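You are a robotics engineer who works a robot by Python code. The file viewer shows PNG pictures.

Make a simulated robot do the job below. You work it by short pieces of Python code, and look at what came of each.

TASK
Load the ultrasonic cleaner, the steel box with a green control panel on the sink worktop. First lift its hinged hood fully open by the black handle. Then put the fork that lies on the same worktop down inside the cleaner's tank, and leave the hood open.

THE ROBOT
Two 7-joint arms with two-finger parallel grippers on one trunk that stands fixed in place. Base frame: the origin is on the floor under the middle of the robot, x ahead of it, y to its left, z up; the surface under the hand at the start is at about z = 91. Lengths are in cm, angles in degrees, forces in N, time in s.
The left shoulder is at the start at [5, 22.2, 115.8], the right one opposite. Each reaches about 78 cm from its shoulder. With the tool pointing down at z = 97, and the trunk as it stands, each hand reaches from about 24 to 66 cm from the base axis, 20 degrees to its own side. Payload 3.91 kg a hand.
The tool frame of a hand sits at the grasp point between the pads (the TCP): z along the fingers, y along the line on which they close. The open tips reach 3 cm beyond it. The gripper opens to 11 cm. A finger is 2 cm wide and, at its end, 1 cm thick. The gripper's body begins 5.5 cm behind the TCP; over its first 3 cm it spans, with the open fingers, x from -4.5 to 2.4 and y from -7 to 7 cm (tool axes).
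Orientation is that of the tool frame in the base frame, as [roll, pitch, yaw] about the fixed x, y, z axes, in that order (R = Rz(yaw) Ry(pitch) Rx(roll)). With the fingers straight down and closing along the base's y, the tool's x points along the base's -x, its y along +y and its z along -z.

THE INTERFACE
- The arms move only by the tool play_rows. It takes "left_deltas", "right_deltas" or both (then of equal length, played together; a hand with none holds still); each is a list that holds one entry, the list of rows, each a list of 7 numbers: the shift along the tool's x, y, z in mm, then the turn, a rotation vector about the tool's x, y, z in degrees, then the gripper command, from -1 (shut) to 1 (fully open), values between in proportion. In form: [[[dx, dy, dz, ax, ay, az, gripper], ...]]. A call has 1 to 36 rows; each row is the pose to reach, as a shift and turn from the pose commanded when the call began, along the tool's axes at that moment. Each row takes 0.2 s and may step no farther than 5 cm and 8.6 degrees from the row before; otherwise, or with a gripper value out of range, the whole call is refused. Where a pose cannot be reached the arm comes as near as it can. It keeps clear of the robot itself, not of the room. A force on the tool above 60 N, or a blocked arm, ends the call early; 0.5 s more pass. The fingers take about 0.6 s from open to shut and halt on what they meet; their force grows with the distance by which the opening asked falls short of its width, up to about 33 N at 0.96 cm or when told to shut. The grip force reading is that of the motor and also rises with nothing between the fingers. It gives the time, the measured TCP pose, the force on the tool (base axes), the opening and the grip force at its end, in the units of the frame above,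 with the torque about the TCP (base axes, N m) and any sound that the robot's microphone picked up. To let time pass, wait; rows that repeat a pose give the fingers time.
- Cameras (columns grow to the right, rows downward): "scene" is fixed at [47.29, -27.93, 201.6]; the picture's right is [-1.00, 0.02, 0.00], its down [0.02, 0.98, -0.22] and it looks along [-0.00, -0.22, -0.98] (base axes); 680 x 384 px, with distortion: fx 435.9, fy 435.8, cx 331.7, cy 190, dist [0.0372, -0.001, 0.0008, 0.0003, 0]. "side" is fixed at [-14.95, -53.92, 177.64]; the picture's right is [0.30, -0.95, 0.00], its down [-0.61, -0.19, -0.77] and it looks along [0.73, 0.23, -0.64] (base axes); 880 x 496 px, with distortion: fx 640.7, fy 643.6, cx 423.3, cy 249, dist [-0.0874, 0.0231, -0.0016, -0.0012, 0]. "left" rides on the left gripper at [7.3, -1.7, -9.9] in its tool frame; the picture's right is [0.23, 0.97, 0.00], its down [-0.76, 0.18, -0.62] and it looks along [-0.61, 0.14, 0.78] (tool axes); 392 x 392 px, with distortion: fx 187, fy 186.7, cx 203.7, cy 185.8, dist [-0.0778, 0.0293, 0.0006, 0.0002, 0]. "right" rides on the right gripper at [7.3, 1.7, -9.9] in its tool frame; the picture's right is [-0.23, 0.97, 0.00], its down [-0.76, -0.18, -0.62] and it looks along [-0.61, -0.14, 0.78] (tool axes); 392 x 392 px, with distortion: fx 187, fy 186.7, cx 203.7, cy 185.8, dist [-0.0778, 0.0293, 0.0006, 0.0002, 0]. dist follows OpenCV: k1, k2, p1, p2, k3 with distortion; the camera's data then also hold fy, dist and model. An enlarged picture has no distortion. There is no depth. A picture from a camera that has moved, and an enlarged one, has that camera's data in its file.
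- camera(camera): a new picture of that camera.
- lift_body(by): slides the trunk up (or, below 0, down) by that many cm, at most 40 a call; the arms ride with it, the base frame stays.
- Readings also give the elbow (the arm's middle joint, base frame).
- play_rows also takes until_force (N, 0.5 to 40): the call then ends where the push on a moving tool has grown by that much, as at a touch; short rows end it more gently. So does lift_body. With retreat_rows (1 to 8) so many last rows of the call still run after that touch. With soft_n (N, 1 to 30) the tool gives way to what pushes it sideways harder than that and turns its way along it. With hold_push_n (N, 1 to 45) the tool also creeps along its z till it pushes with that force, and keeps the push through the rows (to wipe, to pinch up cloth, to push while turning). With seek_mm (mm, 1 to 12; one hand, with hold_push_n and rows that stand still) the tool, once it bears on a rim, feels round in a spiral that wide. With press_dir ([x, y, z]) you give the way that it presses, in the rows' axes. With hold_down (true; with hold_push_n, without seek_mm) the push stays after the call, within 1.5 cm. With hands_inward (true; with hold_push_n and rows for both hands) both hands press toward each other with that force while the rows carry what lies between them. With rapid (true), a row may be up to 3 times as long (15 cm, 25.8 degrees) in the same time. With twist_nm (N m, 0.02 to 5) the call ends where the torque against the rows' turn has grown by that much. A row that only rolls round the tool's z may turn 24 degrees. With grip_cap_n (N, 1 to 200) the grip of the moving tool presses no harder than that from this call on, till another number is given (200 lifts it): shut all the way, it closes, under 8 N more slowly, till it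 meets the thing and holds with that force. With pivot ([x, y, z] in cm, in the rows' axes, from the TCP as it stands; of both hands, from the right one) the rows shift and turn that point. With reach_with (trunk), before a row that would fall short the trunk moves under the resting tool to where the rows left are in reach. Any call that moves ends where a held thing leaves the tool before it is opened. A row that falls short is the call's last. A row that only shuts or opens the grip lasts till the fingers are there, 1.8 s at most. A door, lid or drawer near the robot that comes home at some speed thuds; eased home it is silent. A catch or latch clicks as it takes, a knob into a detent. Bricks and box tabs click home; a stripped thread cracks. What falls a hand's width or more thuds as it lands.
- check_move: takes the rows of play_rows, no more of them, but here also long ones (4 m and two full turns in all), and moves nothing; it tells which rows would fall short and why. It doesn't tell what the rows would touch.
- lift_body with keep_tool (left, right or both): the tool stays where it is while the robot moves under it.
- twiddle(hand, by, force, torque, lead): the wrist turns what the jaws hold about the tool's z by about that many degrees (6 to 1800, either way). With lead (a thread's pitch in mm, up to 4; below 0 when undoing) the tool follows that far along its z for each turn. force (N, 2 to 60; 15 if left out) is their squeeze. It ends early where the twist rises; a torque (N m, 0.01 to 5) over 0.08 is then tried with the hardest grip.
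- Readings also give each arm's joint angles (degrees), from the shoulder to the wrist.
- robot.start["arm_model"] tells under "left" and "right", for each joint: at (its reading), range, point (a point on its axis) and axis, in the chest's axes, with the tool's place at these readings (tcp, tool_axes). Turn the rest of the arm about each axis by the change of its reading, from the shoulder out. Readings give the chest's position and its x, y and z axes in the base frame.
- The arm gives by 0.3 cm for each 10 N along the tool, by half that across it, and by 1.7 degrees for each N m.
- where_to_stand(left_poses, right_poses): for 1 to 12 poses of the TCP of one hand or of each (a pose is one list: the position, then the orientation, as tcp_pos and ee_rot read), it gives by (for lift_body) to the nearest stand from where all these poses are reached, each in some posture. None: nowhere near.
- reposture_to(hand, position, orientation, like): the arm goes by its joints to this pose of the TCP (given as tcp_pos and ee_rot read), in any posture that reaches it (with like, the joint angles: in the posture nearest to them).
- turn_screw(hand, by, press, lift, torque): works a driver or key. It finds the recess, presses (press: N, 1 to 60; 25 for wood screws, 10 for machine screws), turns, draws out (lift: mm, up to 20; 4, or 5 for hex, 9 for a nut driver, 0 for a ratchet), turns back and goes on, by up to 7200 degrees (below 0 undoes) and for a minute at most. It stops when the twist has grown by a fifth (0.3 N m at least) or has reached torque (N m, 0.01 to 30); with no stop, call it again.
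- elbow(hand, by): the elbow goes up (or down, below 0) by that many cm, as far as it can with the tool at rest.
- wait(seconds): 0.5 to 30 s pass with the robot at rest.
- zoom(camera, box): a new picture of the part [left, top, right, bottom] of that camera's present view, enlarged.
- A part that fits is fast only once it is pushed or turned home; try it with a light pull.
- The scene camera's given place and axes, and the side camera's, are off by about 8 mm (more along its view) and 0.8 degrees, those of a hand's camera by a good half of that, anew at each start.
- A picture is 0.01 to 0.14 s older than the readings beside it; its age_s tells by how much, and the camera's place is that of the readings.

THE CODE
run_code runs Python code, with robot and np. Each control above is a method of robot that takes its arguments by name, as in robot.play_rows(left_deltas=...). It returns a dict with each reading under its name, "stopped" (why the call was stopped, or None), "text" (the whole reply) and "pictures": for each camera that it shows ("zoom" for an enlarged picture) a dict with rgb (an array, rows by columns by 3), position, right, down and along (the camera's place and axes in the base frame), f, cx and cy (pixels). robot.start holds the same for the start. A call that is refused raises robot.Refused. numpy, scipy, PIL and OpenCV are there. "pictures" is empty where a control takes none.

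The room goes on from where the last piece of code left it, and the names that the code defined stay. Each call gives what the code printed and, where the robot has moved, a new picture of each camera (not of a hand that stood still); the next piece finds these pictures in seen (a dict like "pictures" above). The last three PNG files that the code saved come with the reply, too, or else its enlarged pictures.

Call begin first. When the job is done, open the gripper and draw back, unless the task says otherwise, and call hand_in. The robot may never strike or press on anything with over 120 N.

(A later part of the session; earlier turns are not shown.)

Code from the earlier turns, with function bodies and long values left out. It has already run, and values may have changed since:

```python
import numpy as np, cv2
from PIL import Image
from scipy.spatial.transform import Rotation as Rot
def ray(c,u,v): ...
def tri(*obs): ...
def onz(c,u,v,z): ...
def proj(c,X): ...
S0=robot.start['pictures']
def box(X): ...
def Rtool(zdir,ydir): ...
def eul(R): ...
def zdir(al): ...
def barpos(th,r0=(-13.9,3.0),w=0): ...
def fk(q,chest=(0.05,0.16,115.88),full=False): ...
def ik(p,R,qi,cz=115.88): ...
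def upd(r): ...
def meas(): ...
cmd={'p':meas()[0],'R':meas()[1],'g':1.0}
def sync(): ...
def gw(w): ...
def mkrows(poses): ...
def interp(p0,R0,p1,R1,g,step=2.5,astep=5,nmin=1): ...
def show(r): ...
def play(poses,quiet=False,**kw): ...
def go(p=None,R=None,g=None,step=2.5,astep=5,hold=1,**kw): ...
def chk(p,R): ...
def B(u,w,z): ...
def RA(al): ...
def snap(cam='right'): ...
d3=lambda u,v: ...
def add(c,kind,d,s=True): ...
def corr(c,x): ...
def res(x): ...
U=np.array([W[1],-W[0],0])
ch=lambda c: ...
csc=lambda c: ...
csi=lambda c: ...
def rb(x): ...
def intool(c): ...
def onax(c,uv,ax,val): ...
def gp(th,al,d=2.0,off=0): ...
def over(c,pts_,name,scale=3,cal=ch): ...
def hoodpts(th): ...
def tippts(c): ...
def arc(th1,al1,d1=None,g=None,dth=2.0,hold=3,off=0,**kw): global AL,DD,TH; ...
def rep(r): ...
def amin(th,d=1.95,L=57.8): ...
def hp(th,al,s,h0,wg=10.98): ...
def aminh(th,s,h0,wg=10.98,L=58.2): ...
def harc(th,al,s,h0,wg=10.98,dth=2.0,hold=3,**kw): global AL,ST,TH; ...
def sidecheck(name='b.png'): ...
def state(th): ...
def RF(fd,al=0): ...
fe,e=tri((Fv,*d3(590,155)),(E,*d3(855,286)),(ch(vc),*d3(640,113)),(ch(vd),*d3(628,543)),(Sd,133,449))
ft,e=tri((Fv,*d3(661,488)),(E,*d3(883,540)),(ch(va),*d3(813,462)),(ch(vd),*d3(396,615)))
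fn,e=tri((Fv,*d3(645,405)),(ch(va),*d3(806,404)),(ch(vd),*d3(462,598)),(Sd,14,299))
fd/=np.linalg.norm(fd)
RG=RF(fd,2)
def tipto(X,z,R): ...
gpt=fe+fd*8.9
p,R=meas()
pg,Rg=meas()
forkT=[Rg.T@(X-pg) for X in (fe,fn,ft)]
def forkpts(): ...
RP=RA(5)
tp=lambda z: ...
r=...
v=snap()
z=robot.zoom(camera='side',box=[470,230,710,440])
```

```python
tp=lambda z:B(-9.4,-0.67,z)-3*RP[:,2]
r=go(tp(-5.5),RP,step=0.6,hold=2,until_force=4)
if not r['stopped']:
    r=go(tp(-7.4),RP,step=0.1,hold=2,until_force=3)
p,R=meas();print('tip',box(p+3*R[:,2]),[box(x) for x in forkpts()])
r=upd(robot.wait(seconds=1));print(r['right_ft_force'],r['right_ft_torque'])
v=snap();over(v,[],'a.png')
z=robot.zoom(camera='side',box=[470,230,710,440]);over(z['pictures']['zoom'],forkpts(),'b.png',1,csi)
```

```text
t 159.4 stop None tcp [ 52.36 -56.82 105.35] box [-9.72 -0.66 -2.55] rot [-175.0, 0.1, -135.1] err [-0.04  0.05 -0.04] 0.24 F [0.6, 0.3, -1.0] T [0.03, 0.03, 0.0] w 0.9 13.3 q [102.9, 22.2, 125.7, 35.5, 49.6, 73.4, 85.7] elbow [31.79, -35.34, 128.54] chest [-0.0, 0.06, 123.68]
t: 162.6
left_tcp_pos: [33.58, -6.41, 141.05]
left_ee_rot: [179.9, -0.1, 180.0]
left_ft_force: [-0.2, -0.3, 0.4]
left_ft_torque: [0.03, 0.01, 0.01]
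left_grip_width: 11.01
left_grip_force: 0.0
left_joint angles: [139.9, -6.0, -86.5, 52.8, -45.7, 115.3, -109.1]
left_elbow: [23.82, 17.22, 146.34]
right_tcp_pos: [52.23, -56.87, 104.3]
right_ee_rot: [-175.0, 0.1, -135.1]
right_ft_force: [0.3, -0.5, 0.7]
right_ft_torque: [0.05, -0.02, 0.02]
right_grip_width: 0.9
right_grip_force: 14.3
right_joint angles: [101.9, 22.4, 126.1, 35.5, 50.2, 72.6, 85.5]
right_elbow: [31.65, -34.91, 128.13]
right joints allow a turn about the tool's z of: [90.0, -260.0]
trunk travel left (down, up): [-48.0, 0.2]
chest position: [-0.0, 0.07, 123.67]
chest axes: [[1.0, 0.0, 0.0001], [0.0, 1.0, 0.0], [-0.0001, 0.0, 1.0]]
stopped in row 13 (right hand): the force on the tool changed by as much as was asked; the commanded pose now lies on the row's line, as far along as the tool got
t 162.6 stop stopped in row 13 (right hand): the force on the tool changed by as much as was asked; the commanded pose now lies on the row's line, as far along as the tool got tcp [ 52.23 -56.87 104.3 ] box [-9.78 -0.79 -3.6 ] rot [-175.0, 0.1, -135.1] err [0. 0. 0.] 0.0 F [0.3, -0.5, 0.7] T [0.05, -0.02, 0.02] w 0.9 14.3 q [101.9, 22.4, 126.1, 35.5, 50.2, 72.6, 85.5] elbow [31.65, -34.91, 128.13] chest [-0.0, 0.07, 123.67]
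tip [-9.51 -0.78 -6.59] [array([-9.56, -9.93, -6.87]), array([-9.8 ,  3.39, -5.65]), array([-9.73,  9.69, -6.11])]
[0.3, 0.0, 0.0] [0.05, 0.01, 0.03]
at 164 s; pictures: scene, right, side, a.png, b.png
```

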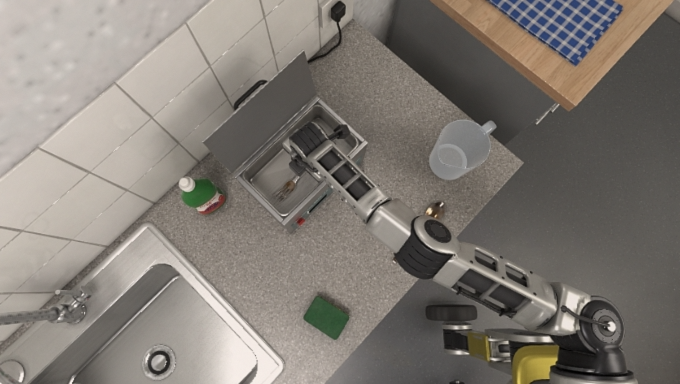

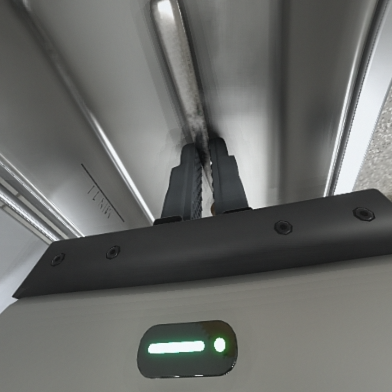

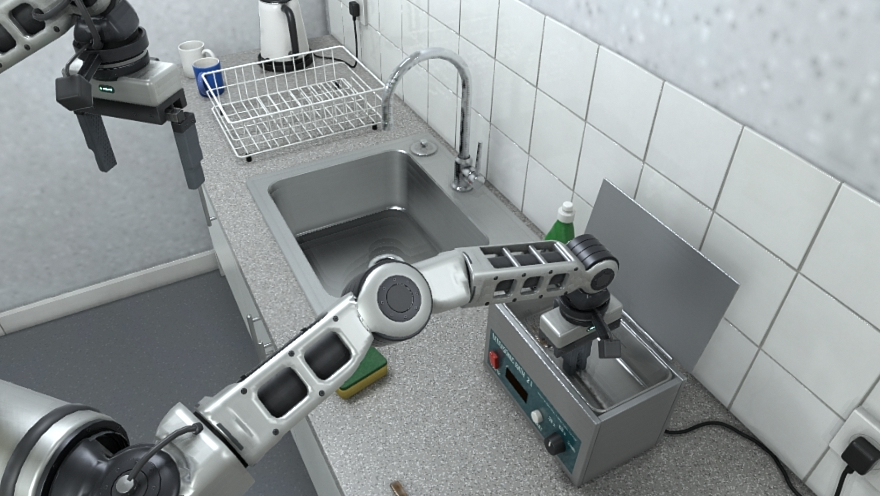

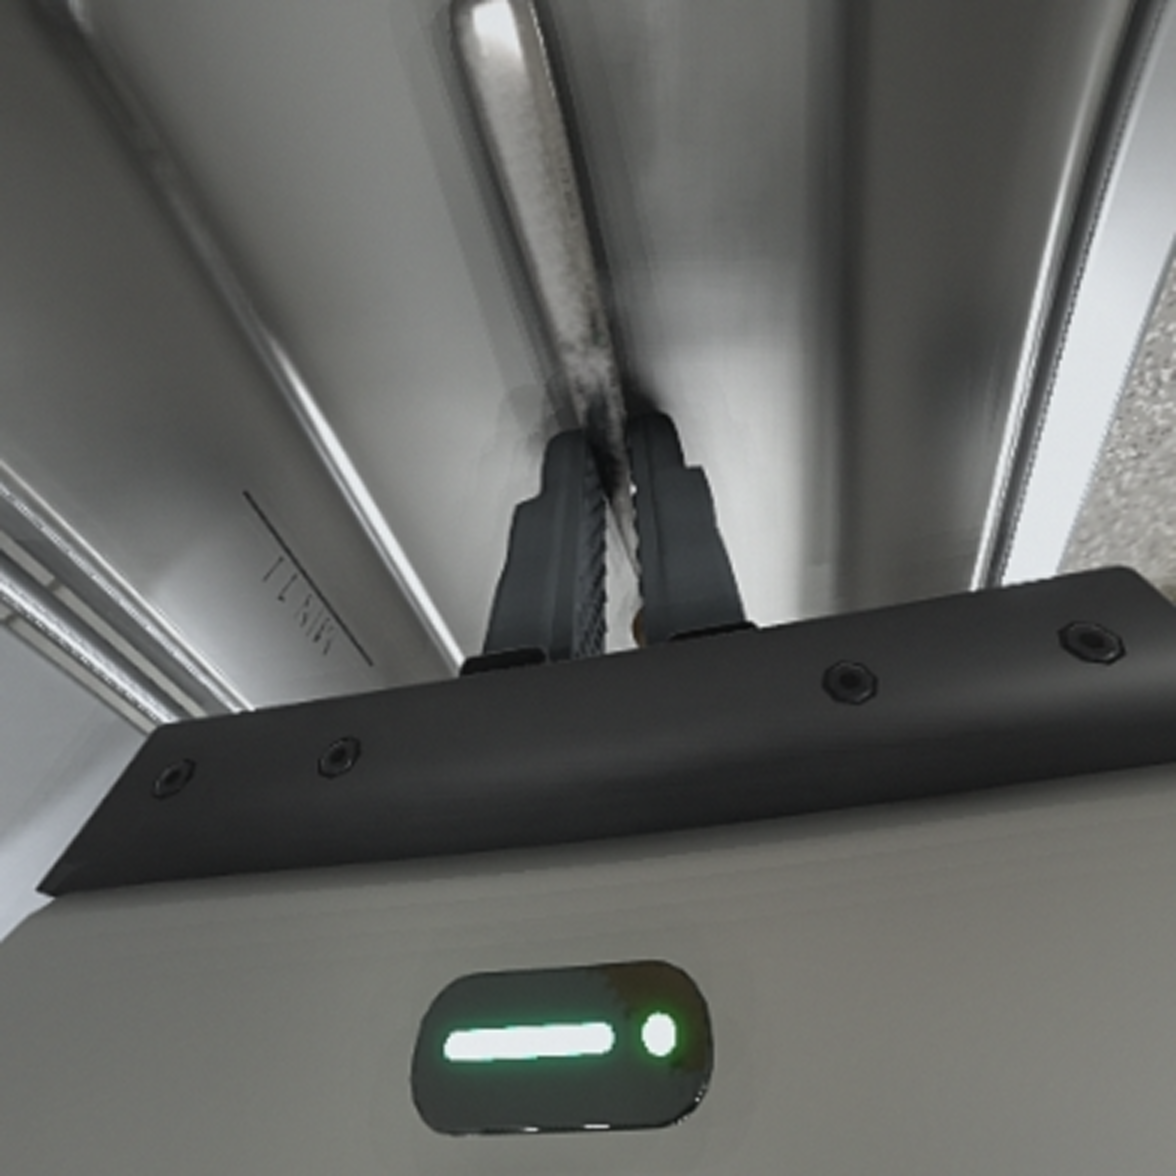

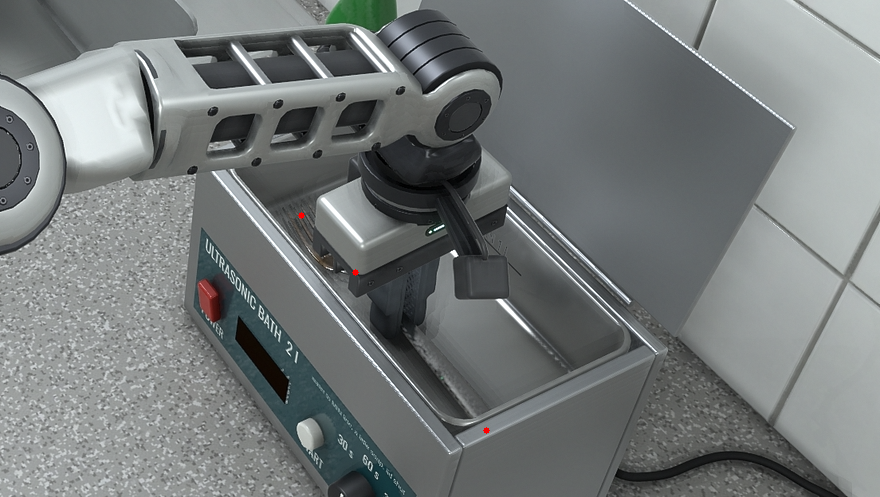

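```python
p=cmd['p']+np.array([0,0,0.1])
r=play([(p,RP,gw(1.6))]*4+[(p,RP,gw(3.0))]*5)
r=go(p+np.array([0,0,3.0]),RP,step=0.5,hold=1,until_force=5)
v=snap();over(v,[],'a.png')
if not r['stopped']:
    r=go(B(-11,-0.7,9),RP,step=1.2,hold=1)
    r=go(B(-16,-1,14),RA(10),step=1.5,hold=1)
    r=play([(cmd['p'],cmd['R'],1.0)]*6)
    v=snap();over(v,[],'b.png')
```

```text
t 165.6 stop None tcp [ 52.29 -56.89 104.43] box [-9.72 -0.76 -3.47] rot [-175.1, 0.1, -135.7] err [ 0.06 -0.02  0.03] 0.4 F [0.3, -0.4, 0.1] T [-0.01, 0.02, -0.04] w 3.0 0.1 q [102.0, 22.3, 125.9, 35.5, 50.2, 72.7, 86.0] elbow [31.65, -34.91, 128.13] chest [-0.0, 0.07, 123.68]
t 167.3 stop None tcp [ 52.39 -56.92 107.38] box [-9.63 -0.71 -0.52] rot [-175.1, 0.2, -135.7] err [ 0.16 -0.05 -0.02] 0.44 F [0.5, 0.1, -0.4] T [0.02, -0.02, 0.0] w 3.0 0.1 q [104.9, 22.2, 124.1, 34.9, 49.4, 75.8, 86.4] elbow [31.21, -35.05, 129.79] chest [-0.0, 0.07, 123.68]
t 169.3 stop None tcp [ 51.39 -55.99 116.98] box [-10.99  -0.77   9.08] rot [-175.1, 0.1, -135.7] err [-0.04 -0.05  0.08] 0.4 F [-1.1, -0.2, 0.6] T [0.04, 0.01, 0.01] w 3.0 0.1 q [114.7, 20.1, 118.4, 34.7, 47.2, 85.3, 86.9] elbow [30.19, -34.24, 134.46] chest [-0.0, 0.06, 123.67]
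t 170.9 stop None tcp [ 47.72 -52.57 121.86] box [-16.    -0.97  13.96] rot [-170.2, 0.4, -135.8] err [ 0.02  0.02 -0.04] 0.65 F [-0.2, -0.4, -0.6] T [-0.03, -0.03, -0.03] w 3.0 0.0 q [128.6, 5.5, 116.8, 63.2, 44.7, 75.7, 78.3] elbow [28.72, -26.99, 141.26] chest [0.02, 0.04, 123.68]
t 172.6 stop None tcp [ 47.82 -52.57 121.87] box [-15.93  -0.9   13.97] rot [-169.8, 0.1, -135.7] err [ 0.12  0.02 -0.03] 0.44 F [0.0, 0.6, -0.1] T [-0.01, 0.0, -0.02] w 10.99 0.0 q [128.6, 5.1, 116.6, 63.5, 44.6, 75.4, 78.3] elbow [28.85, -26.57, 141.67] chest [-0.0, 0.07, 123.68]
at 173 s; pictures: scene, right, side, a.png, b.png
```

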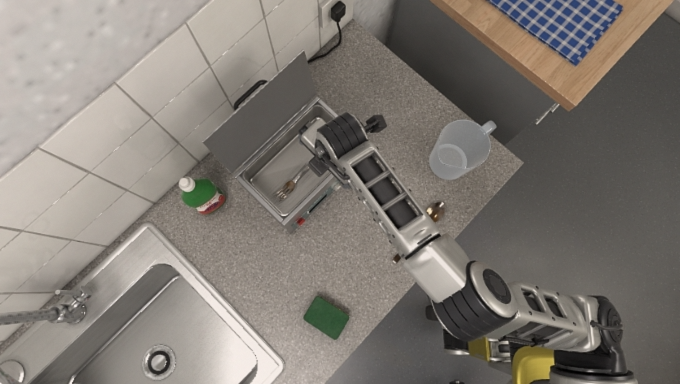

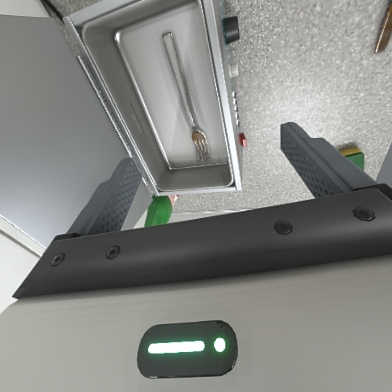

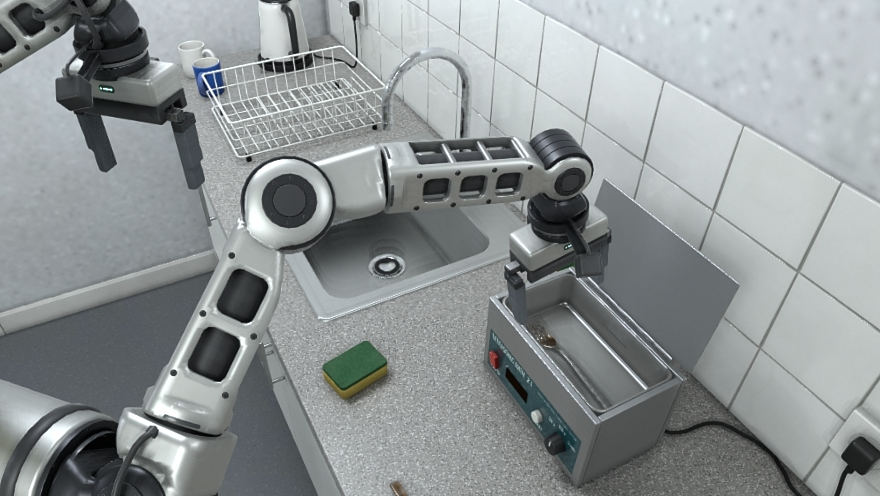

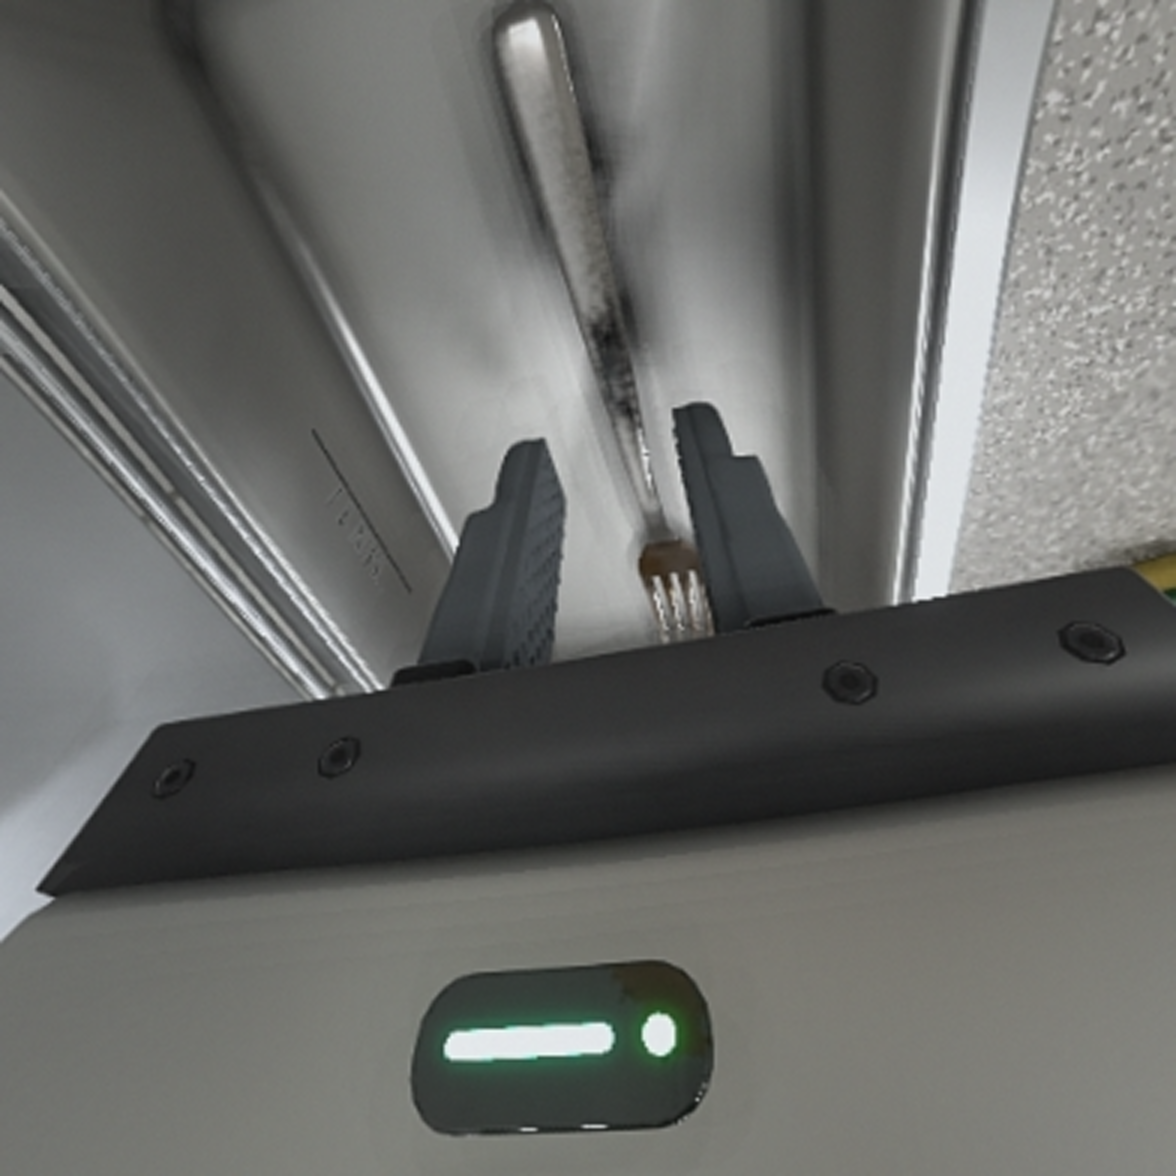

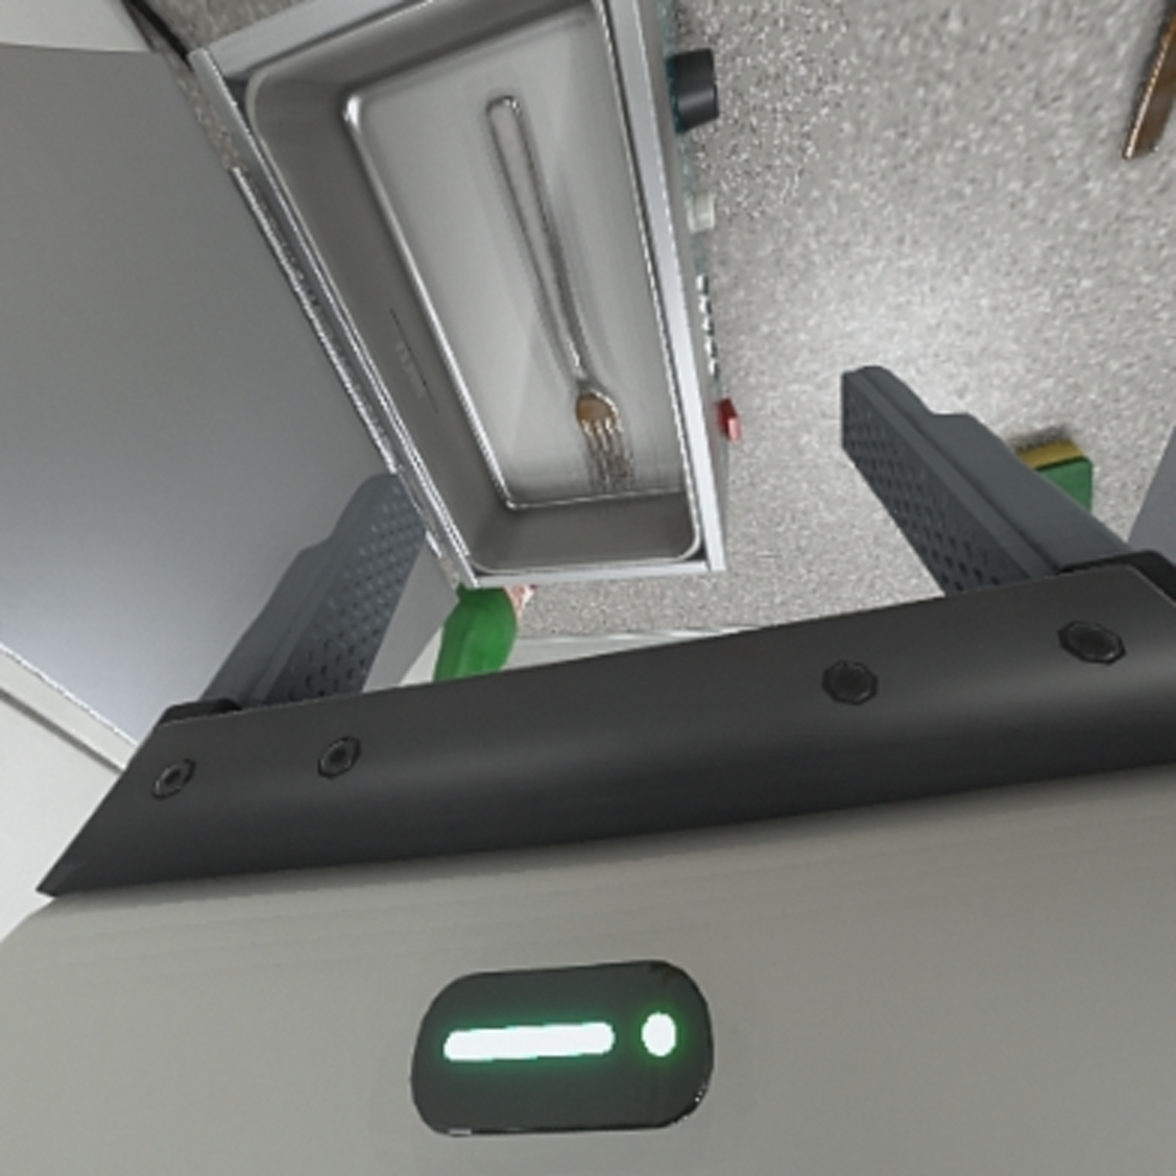

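```python
r=go([32,-45,136],Rot.from_euler('xyz',[180,0,190],degrees=True).as_matrix(),hold=2)
r=upd(robot.wait(seconds=5))
sc=robot.camera(camera='scene')['pictures']['scene']
Image.fromarray(np.vstack([S0['scene']['rgb'],sc['rgb']])).resize((1020,1152),Image.BICUBIC).save('cmp.png')
z=robot.zoom(camera='side',box=[460,250,710,496]);Image.fromarray(z['pictures']['zoom']['rgb']).save('a.png')
sidecheck()
```

```text
t 175.3 stop None tcp [ 32.11 -44.73 136.  ] box [-32.55  -6.56  28.1 ] rot [180.0, 0.1, -170.6] err [0.11 0.27 0.  ] 0.61 F [0.7, -0.7, 0.2] T [-0.03, 0.02, -0.04] w 10.99 0.1 q [145.6, -10.7, 98.9, 81.4, 36.5, 100.7, 99.2] elbow [22.09, -18.63, 148.01] chest [-0.02, 0.05, 123.72]
at 180 s; pictures: scene, right, side, cmp.png, a.png, b.png
```

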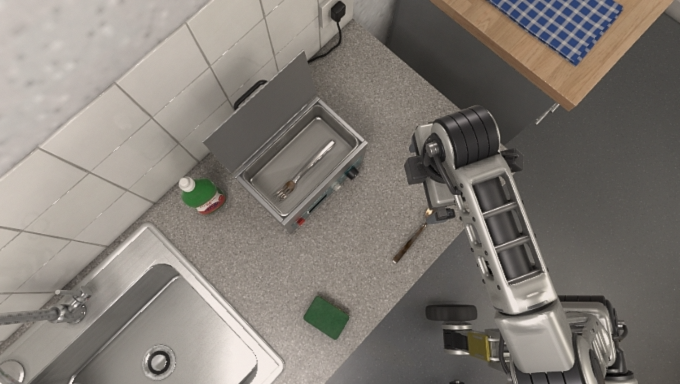

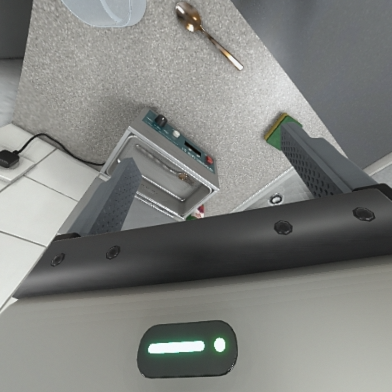

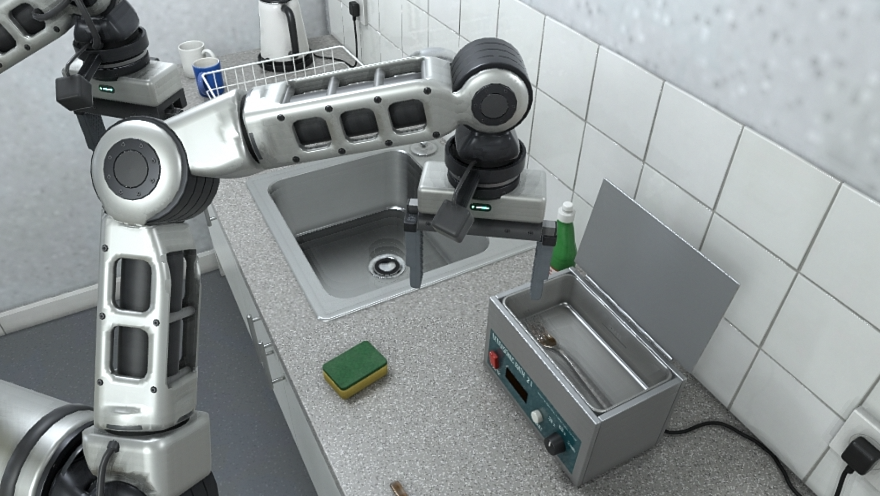

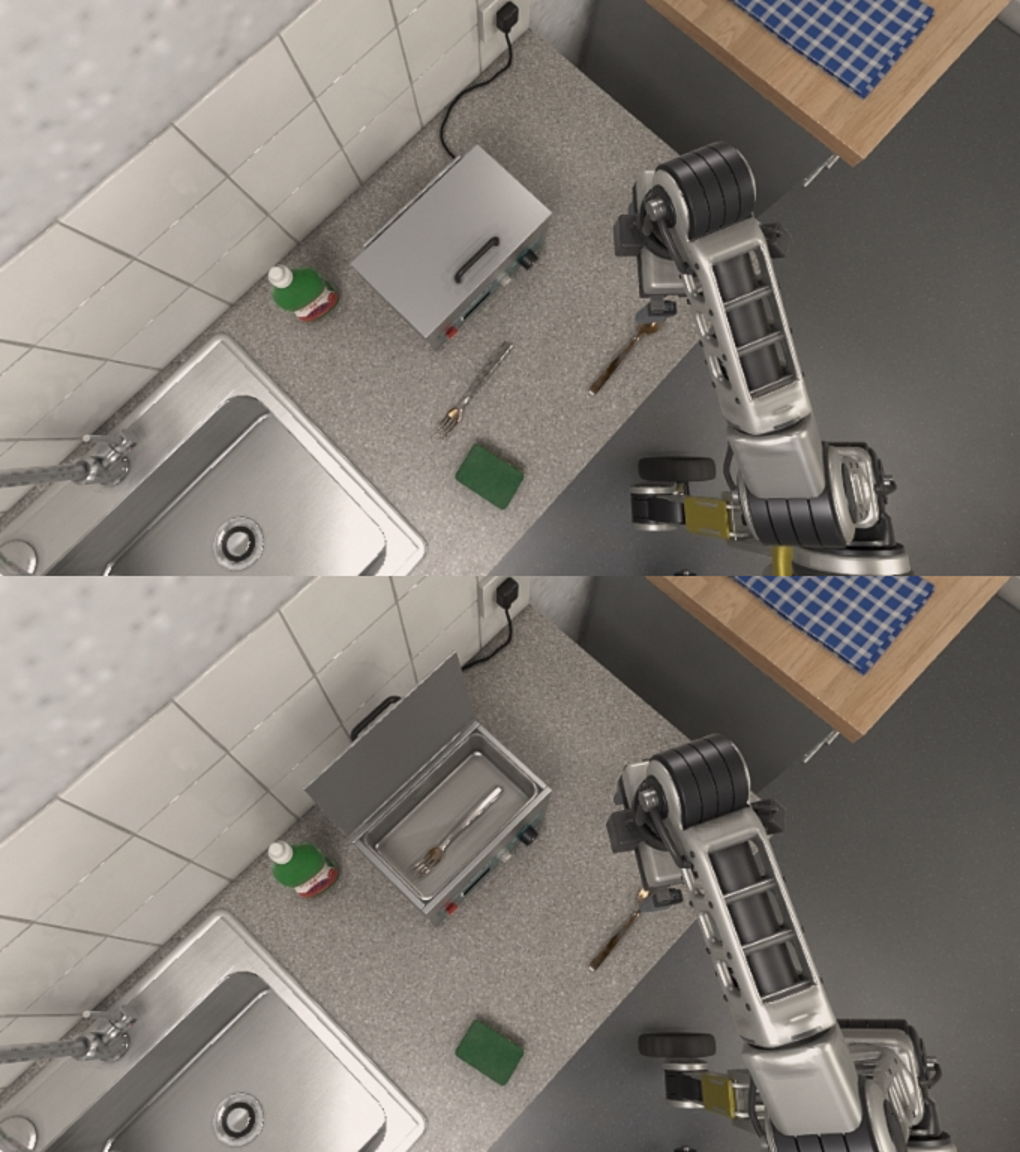

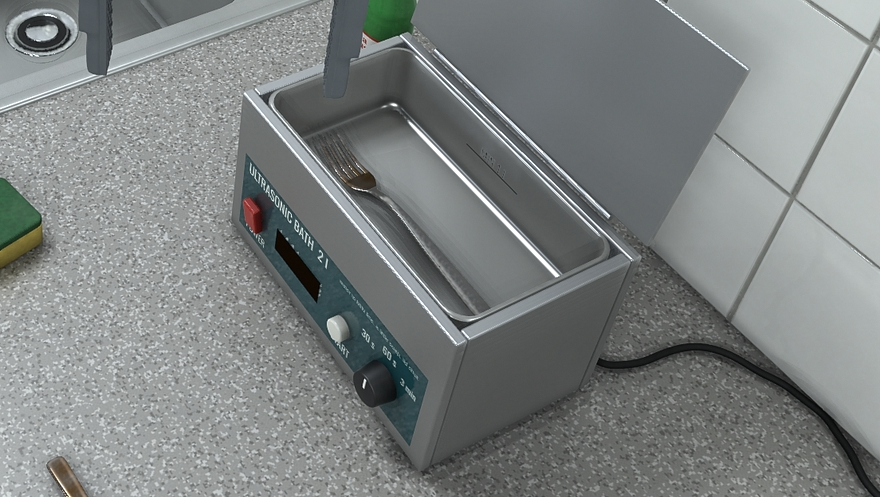

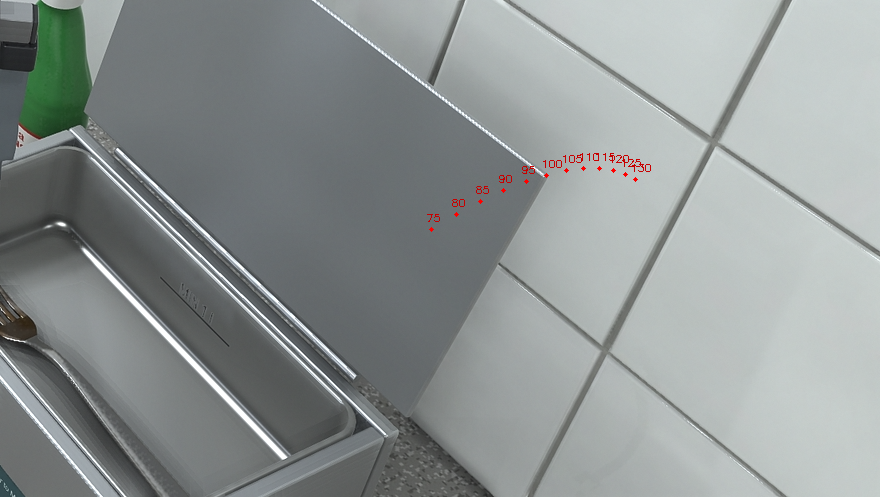

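Request:
hand_in()

```text
Handed in.
```

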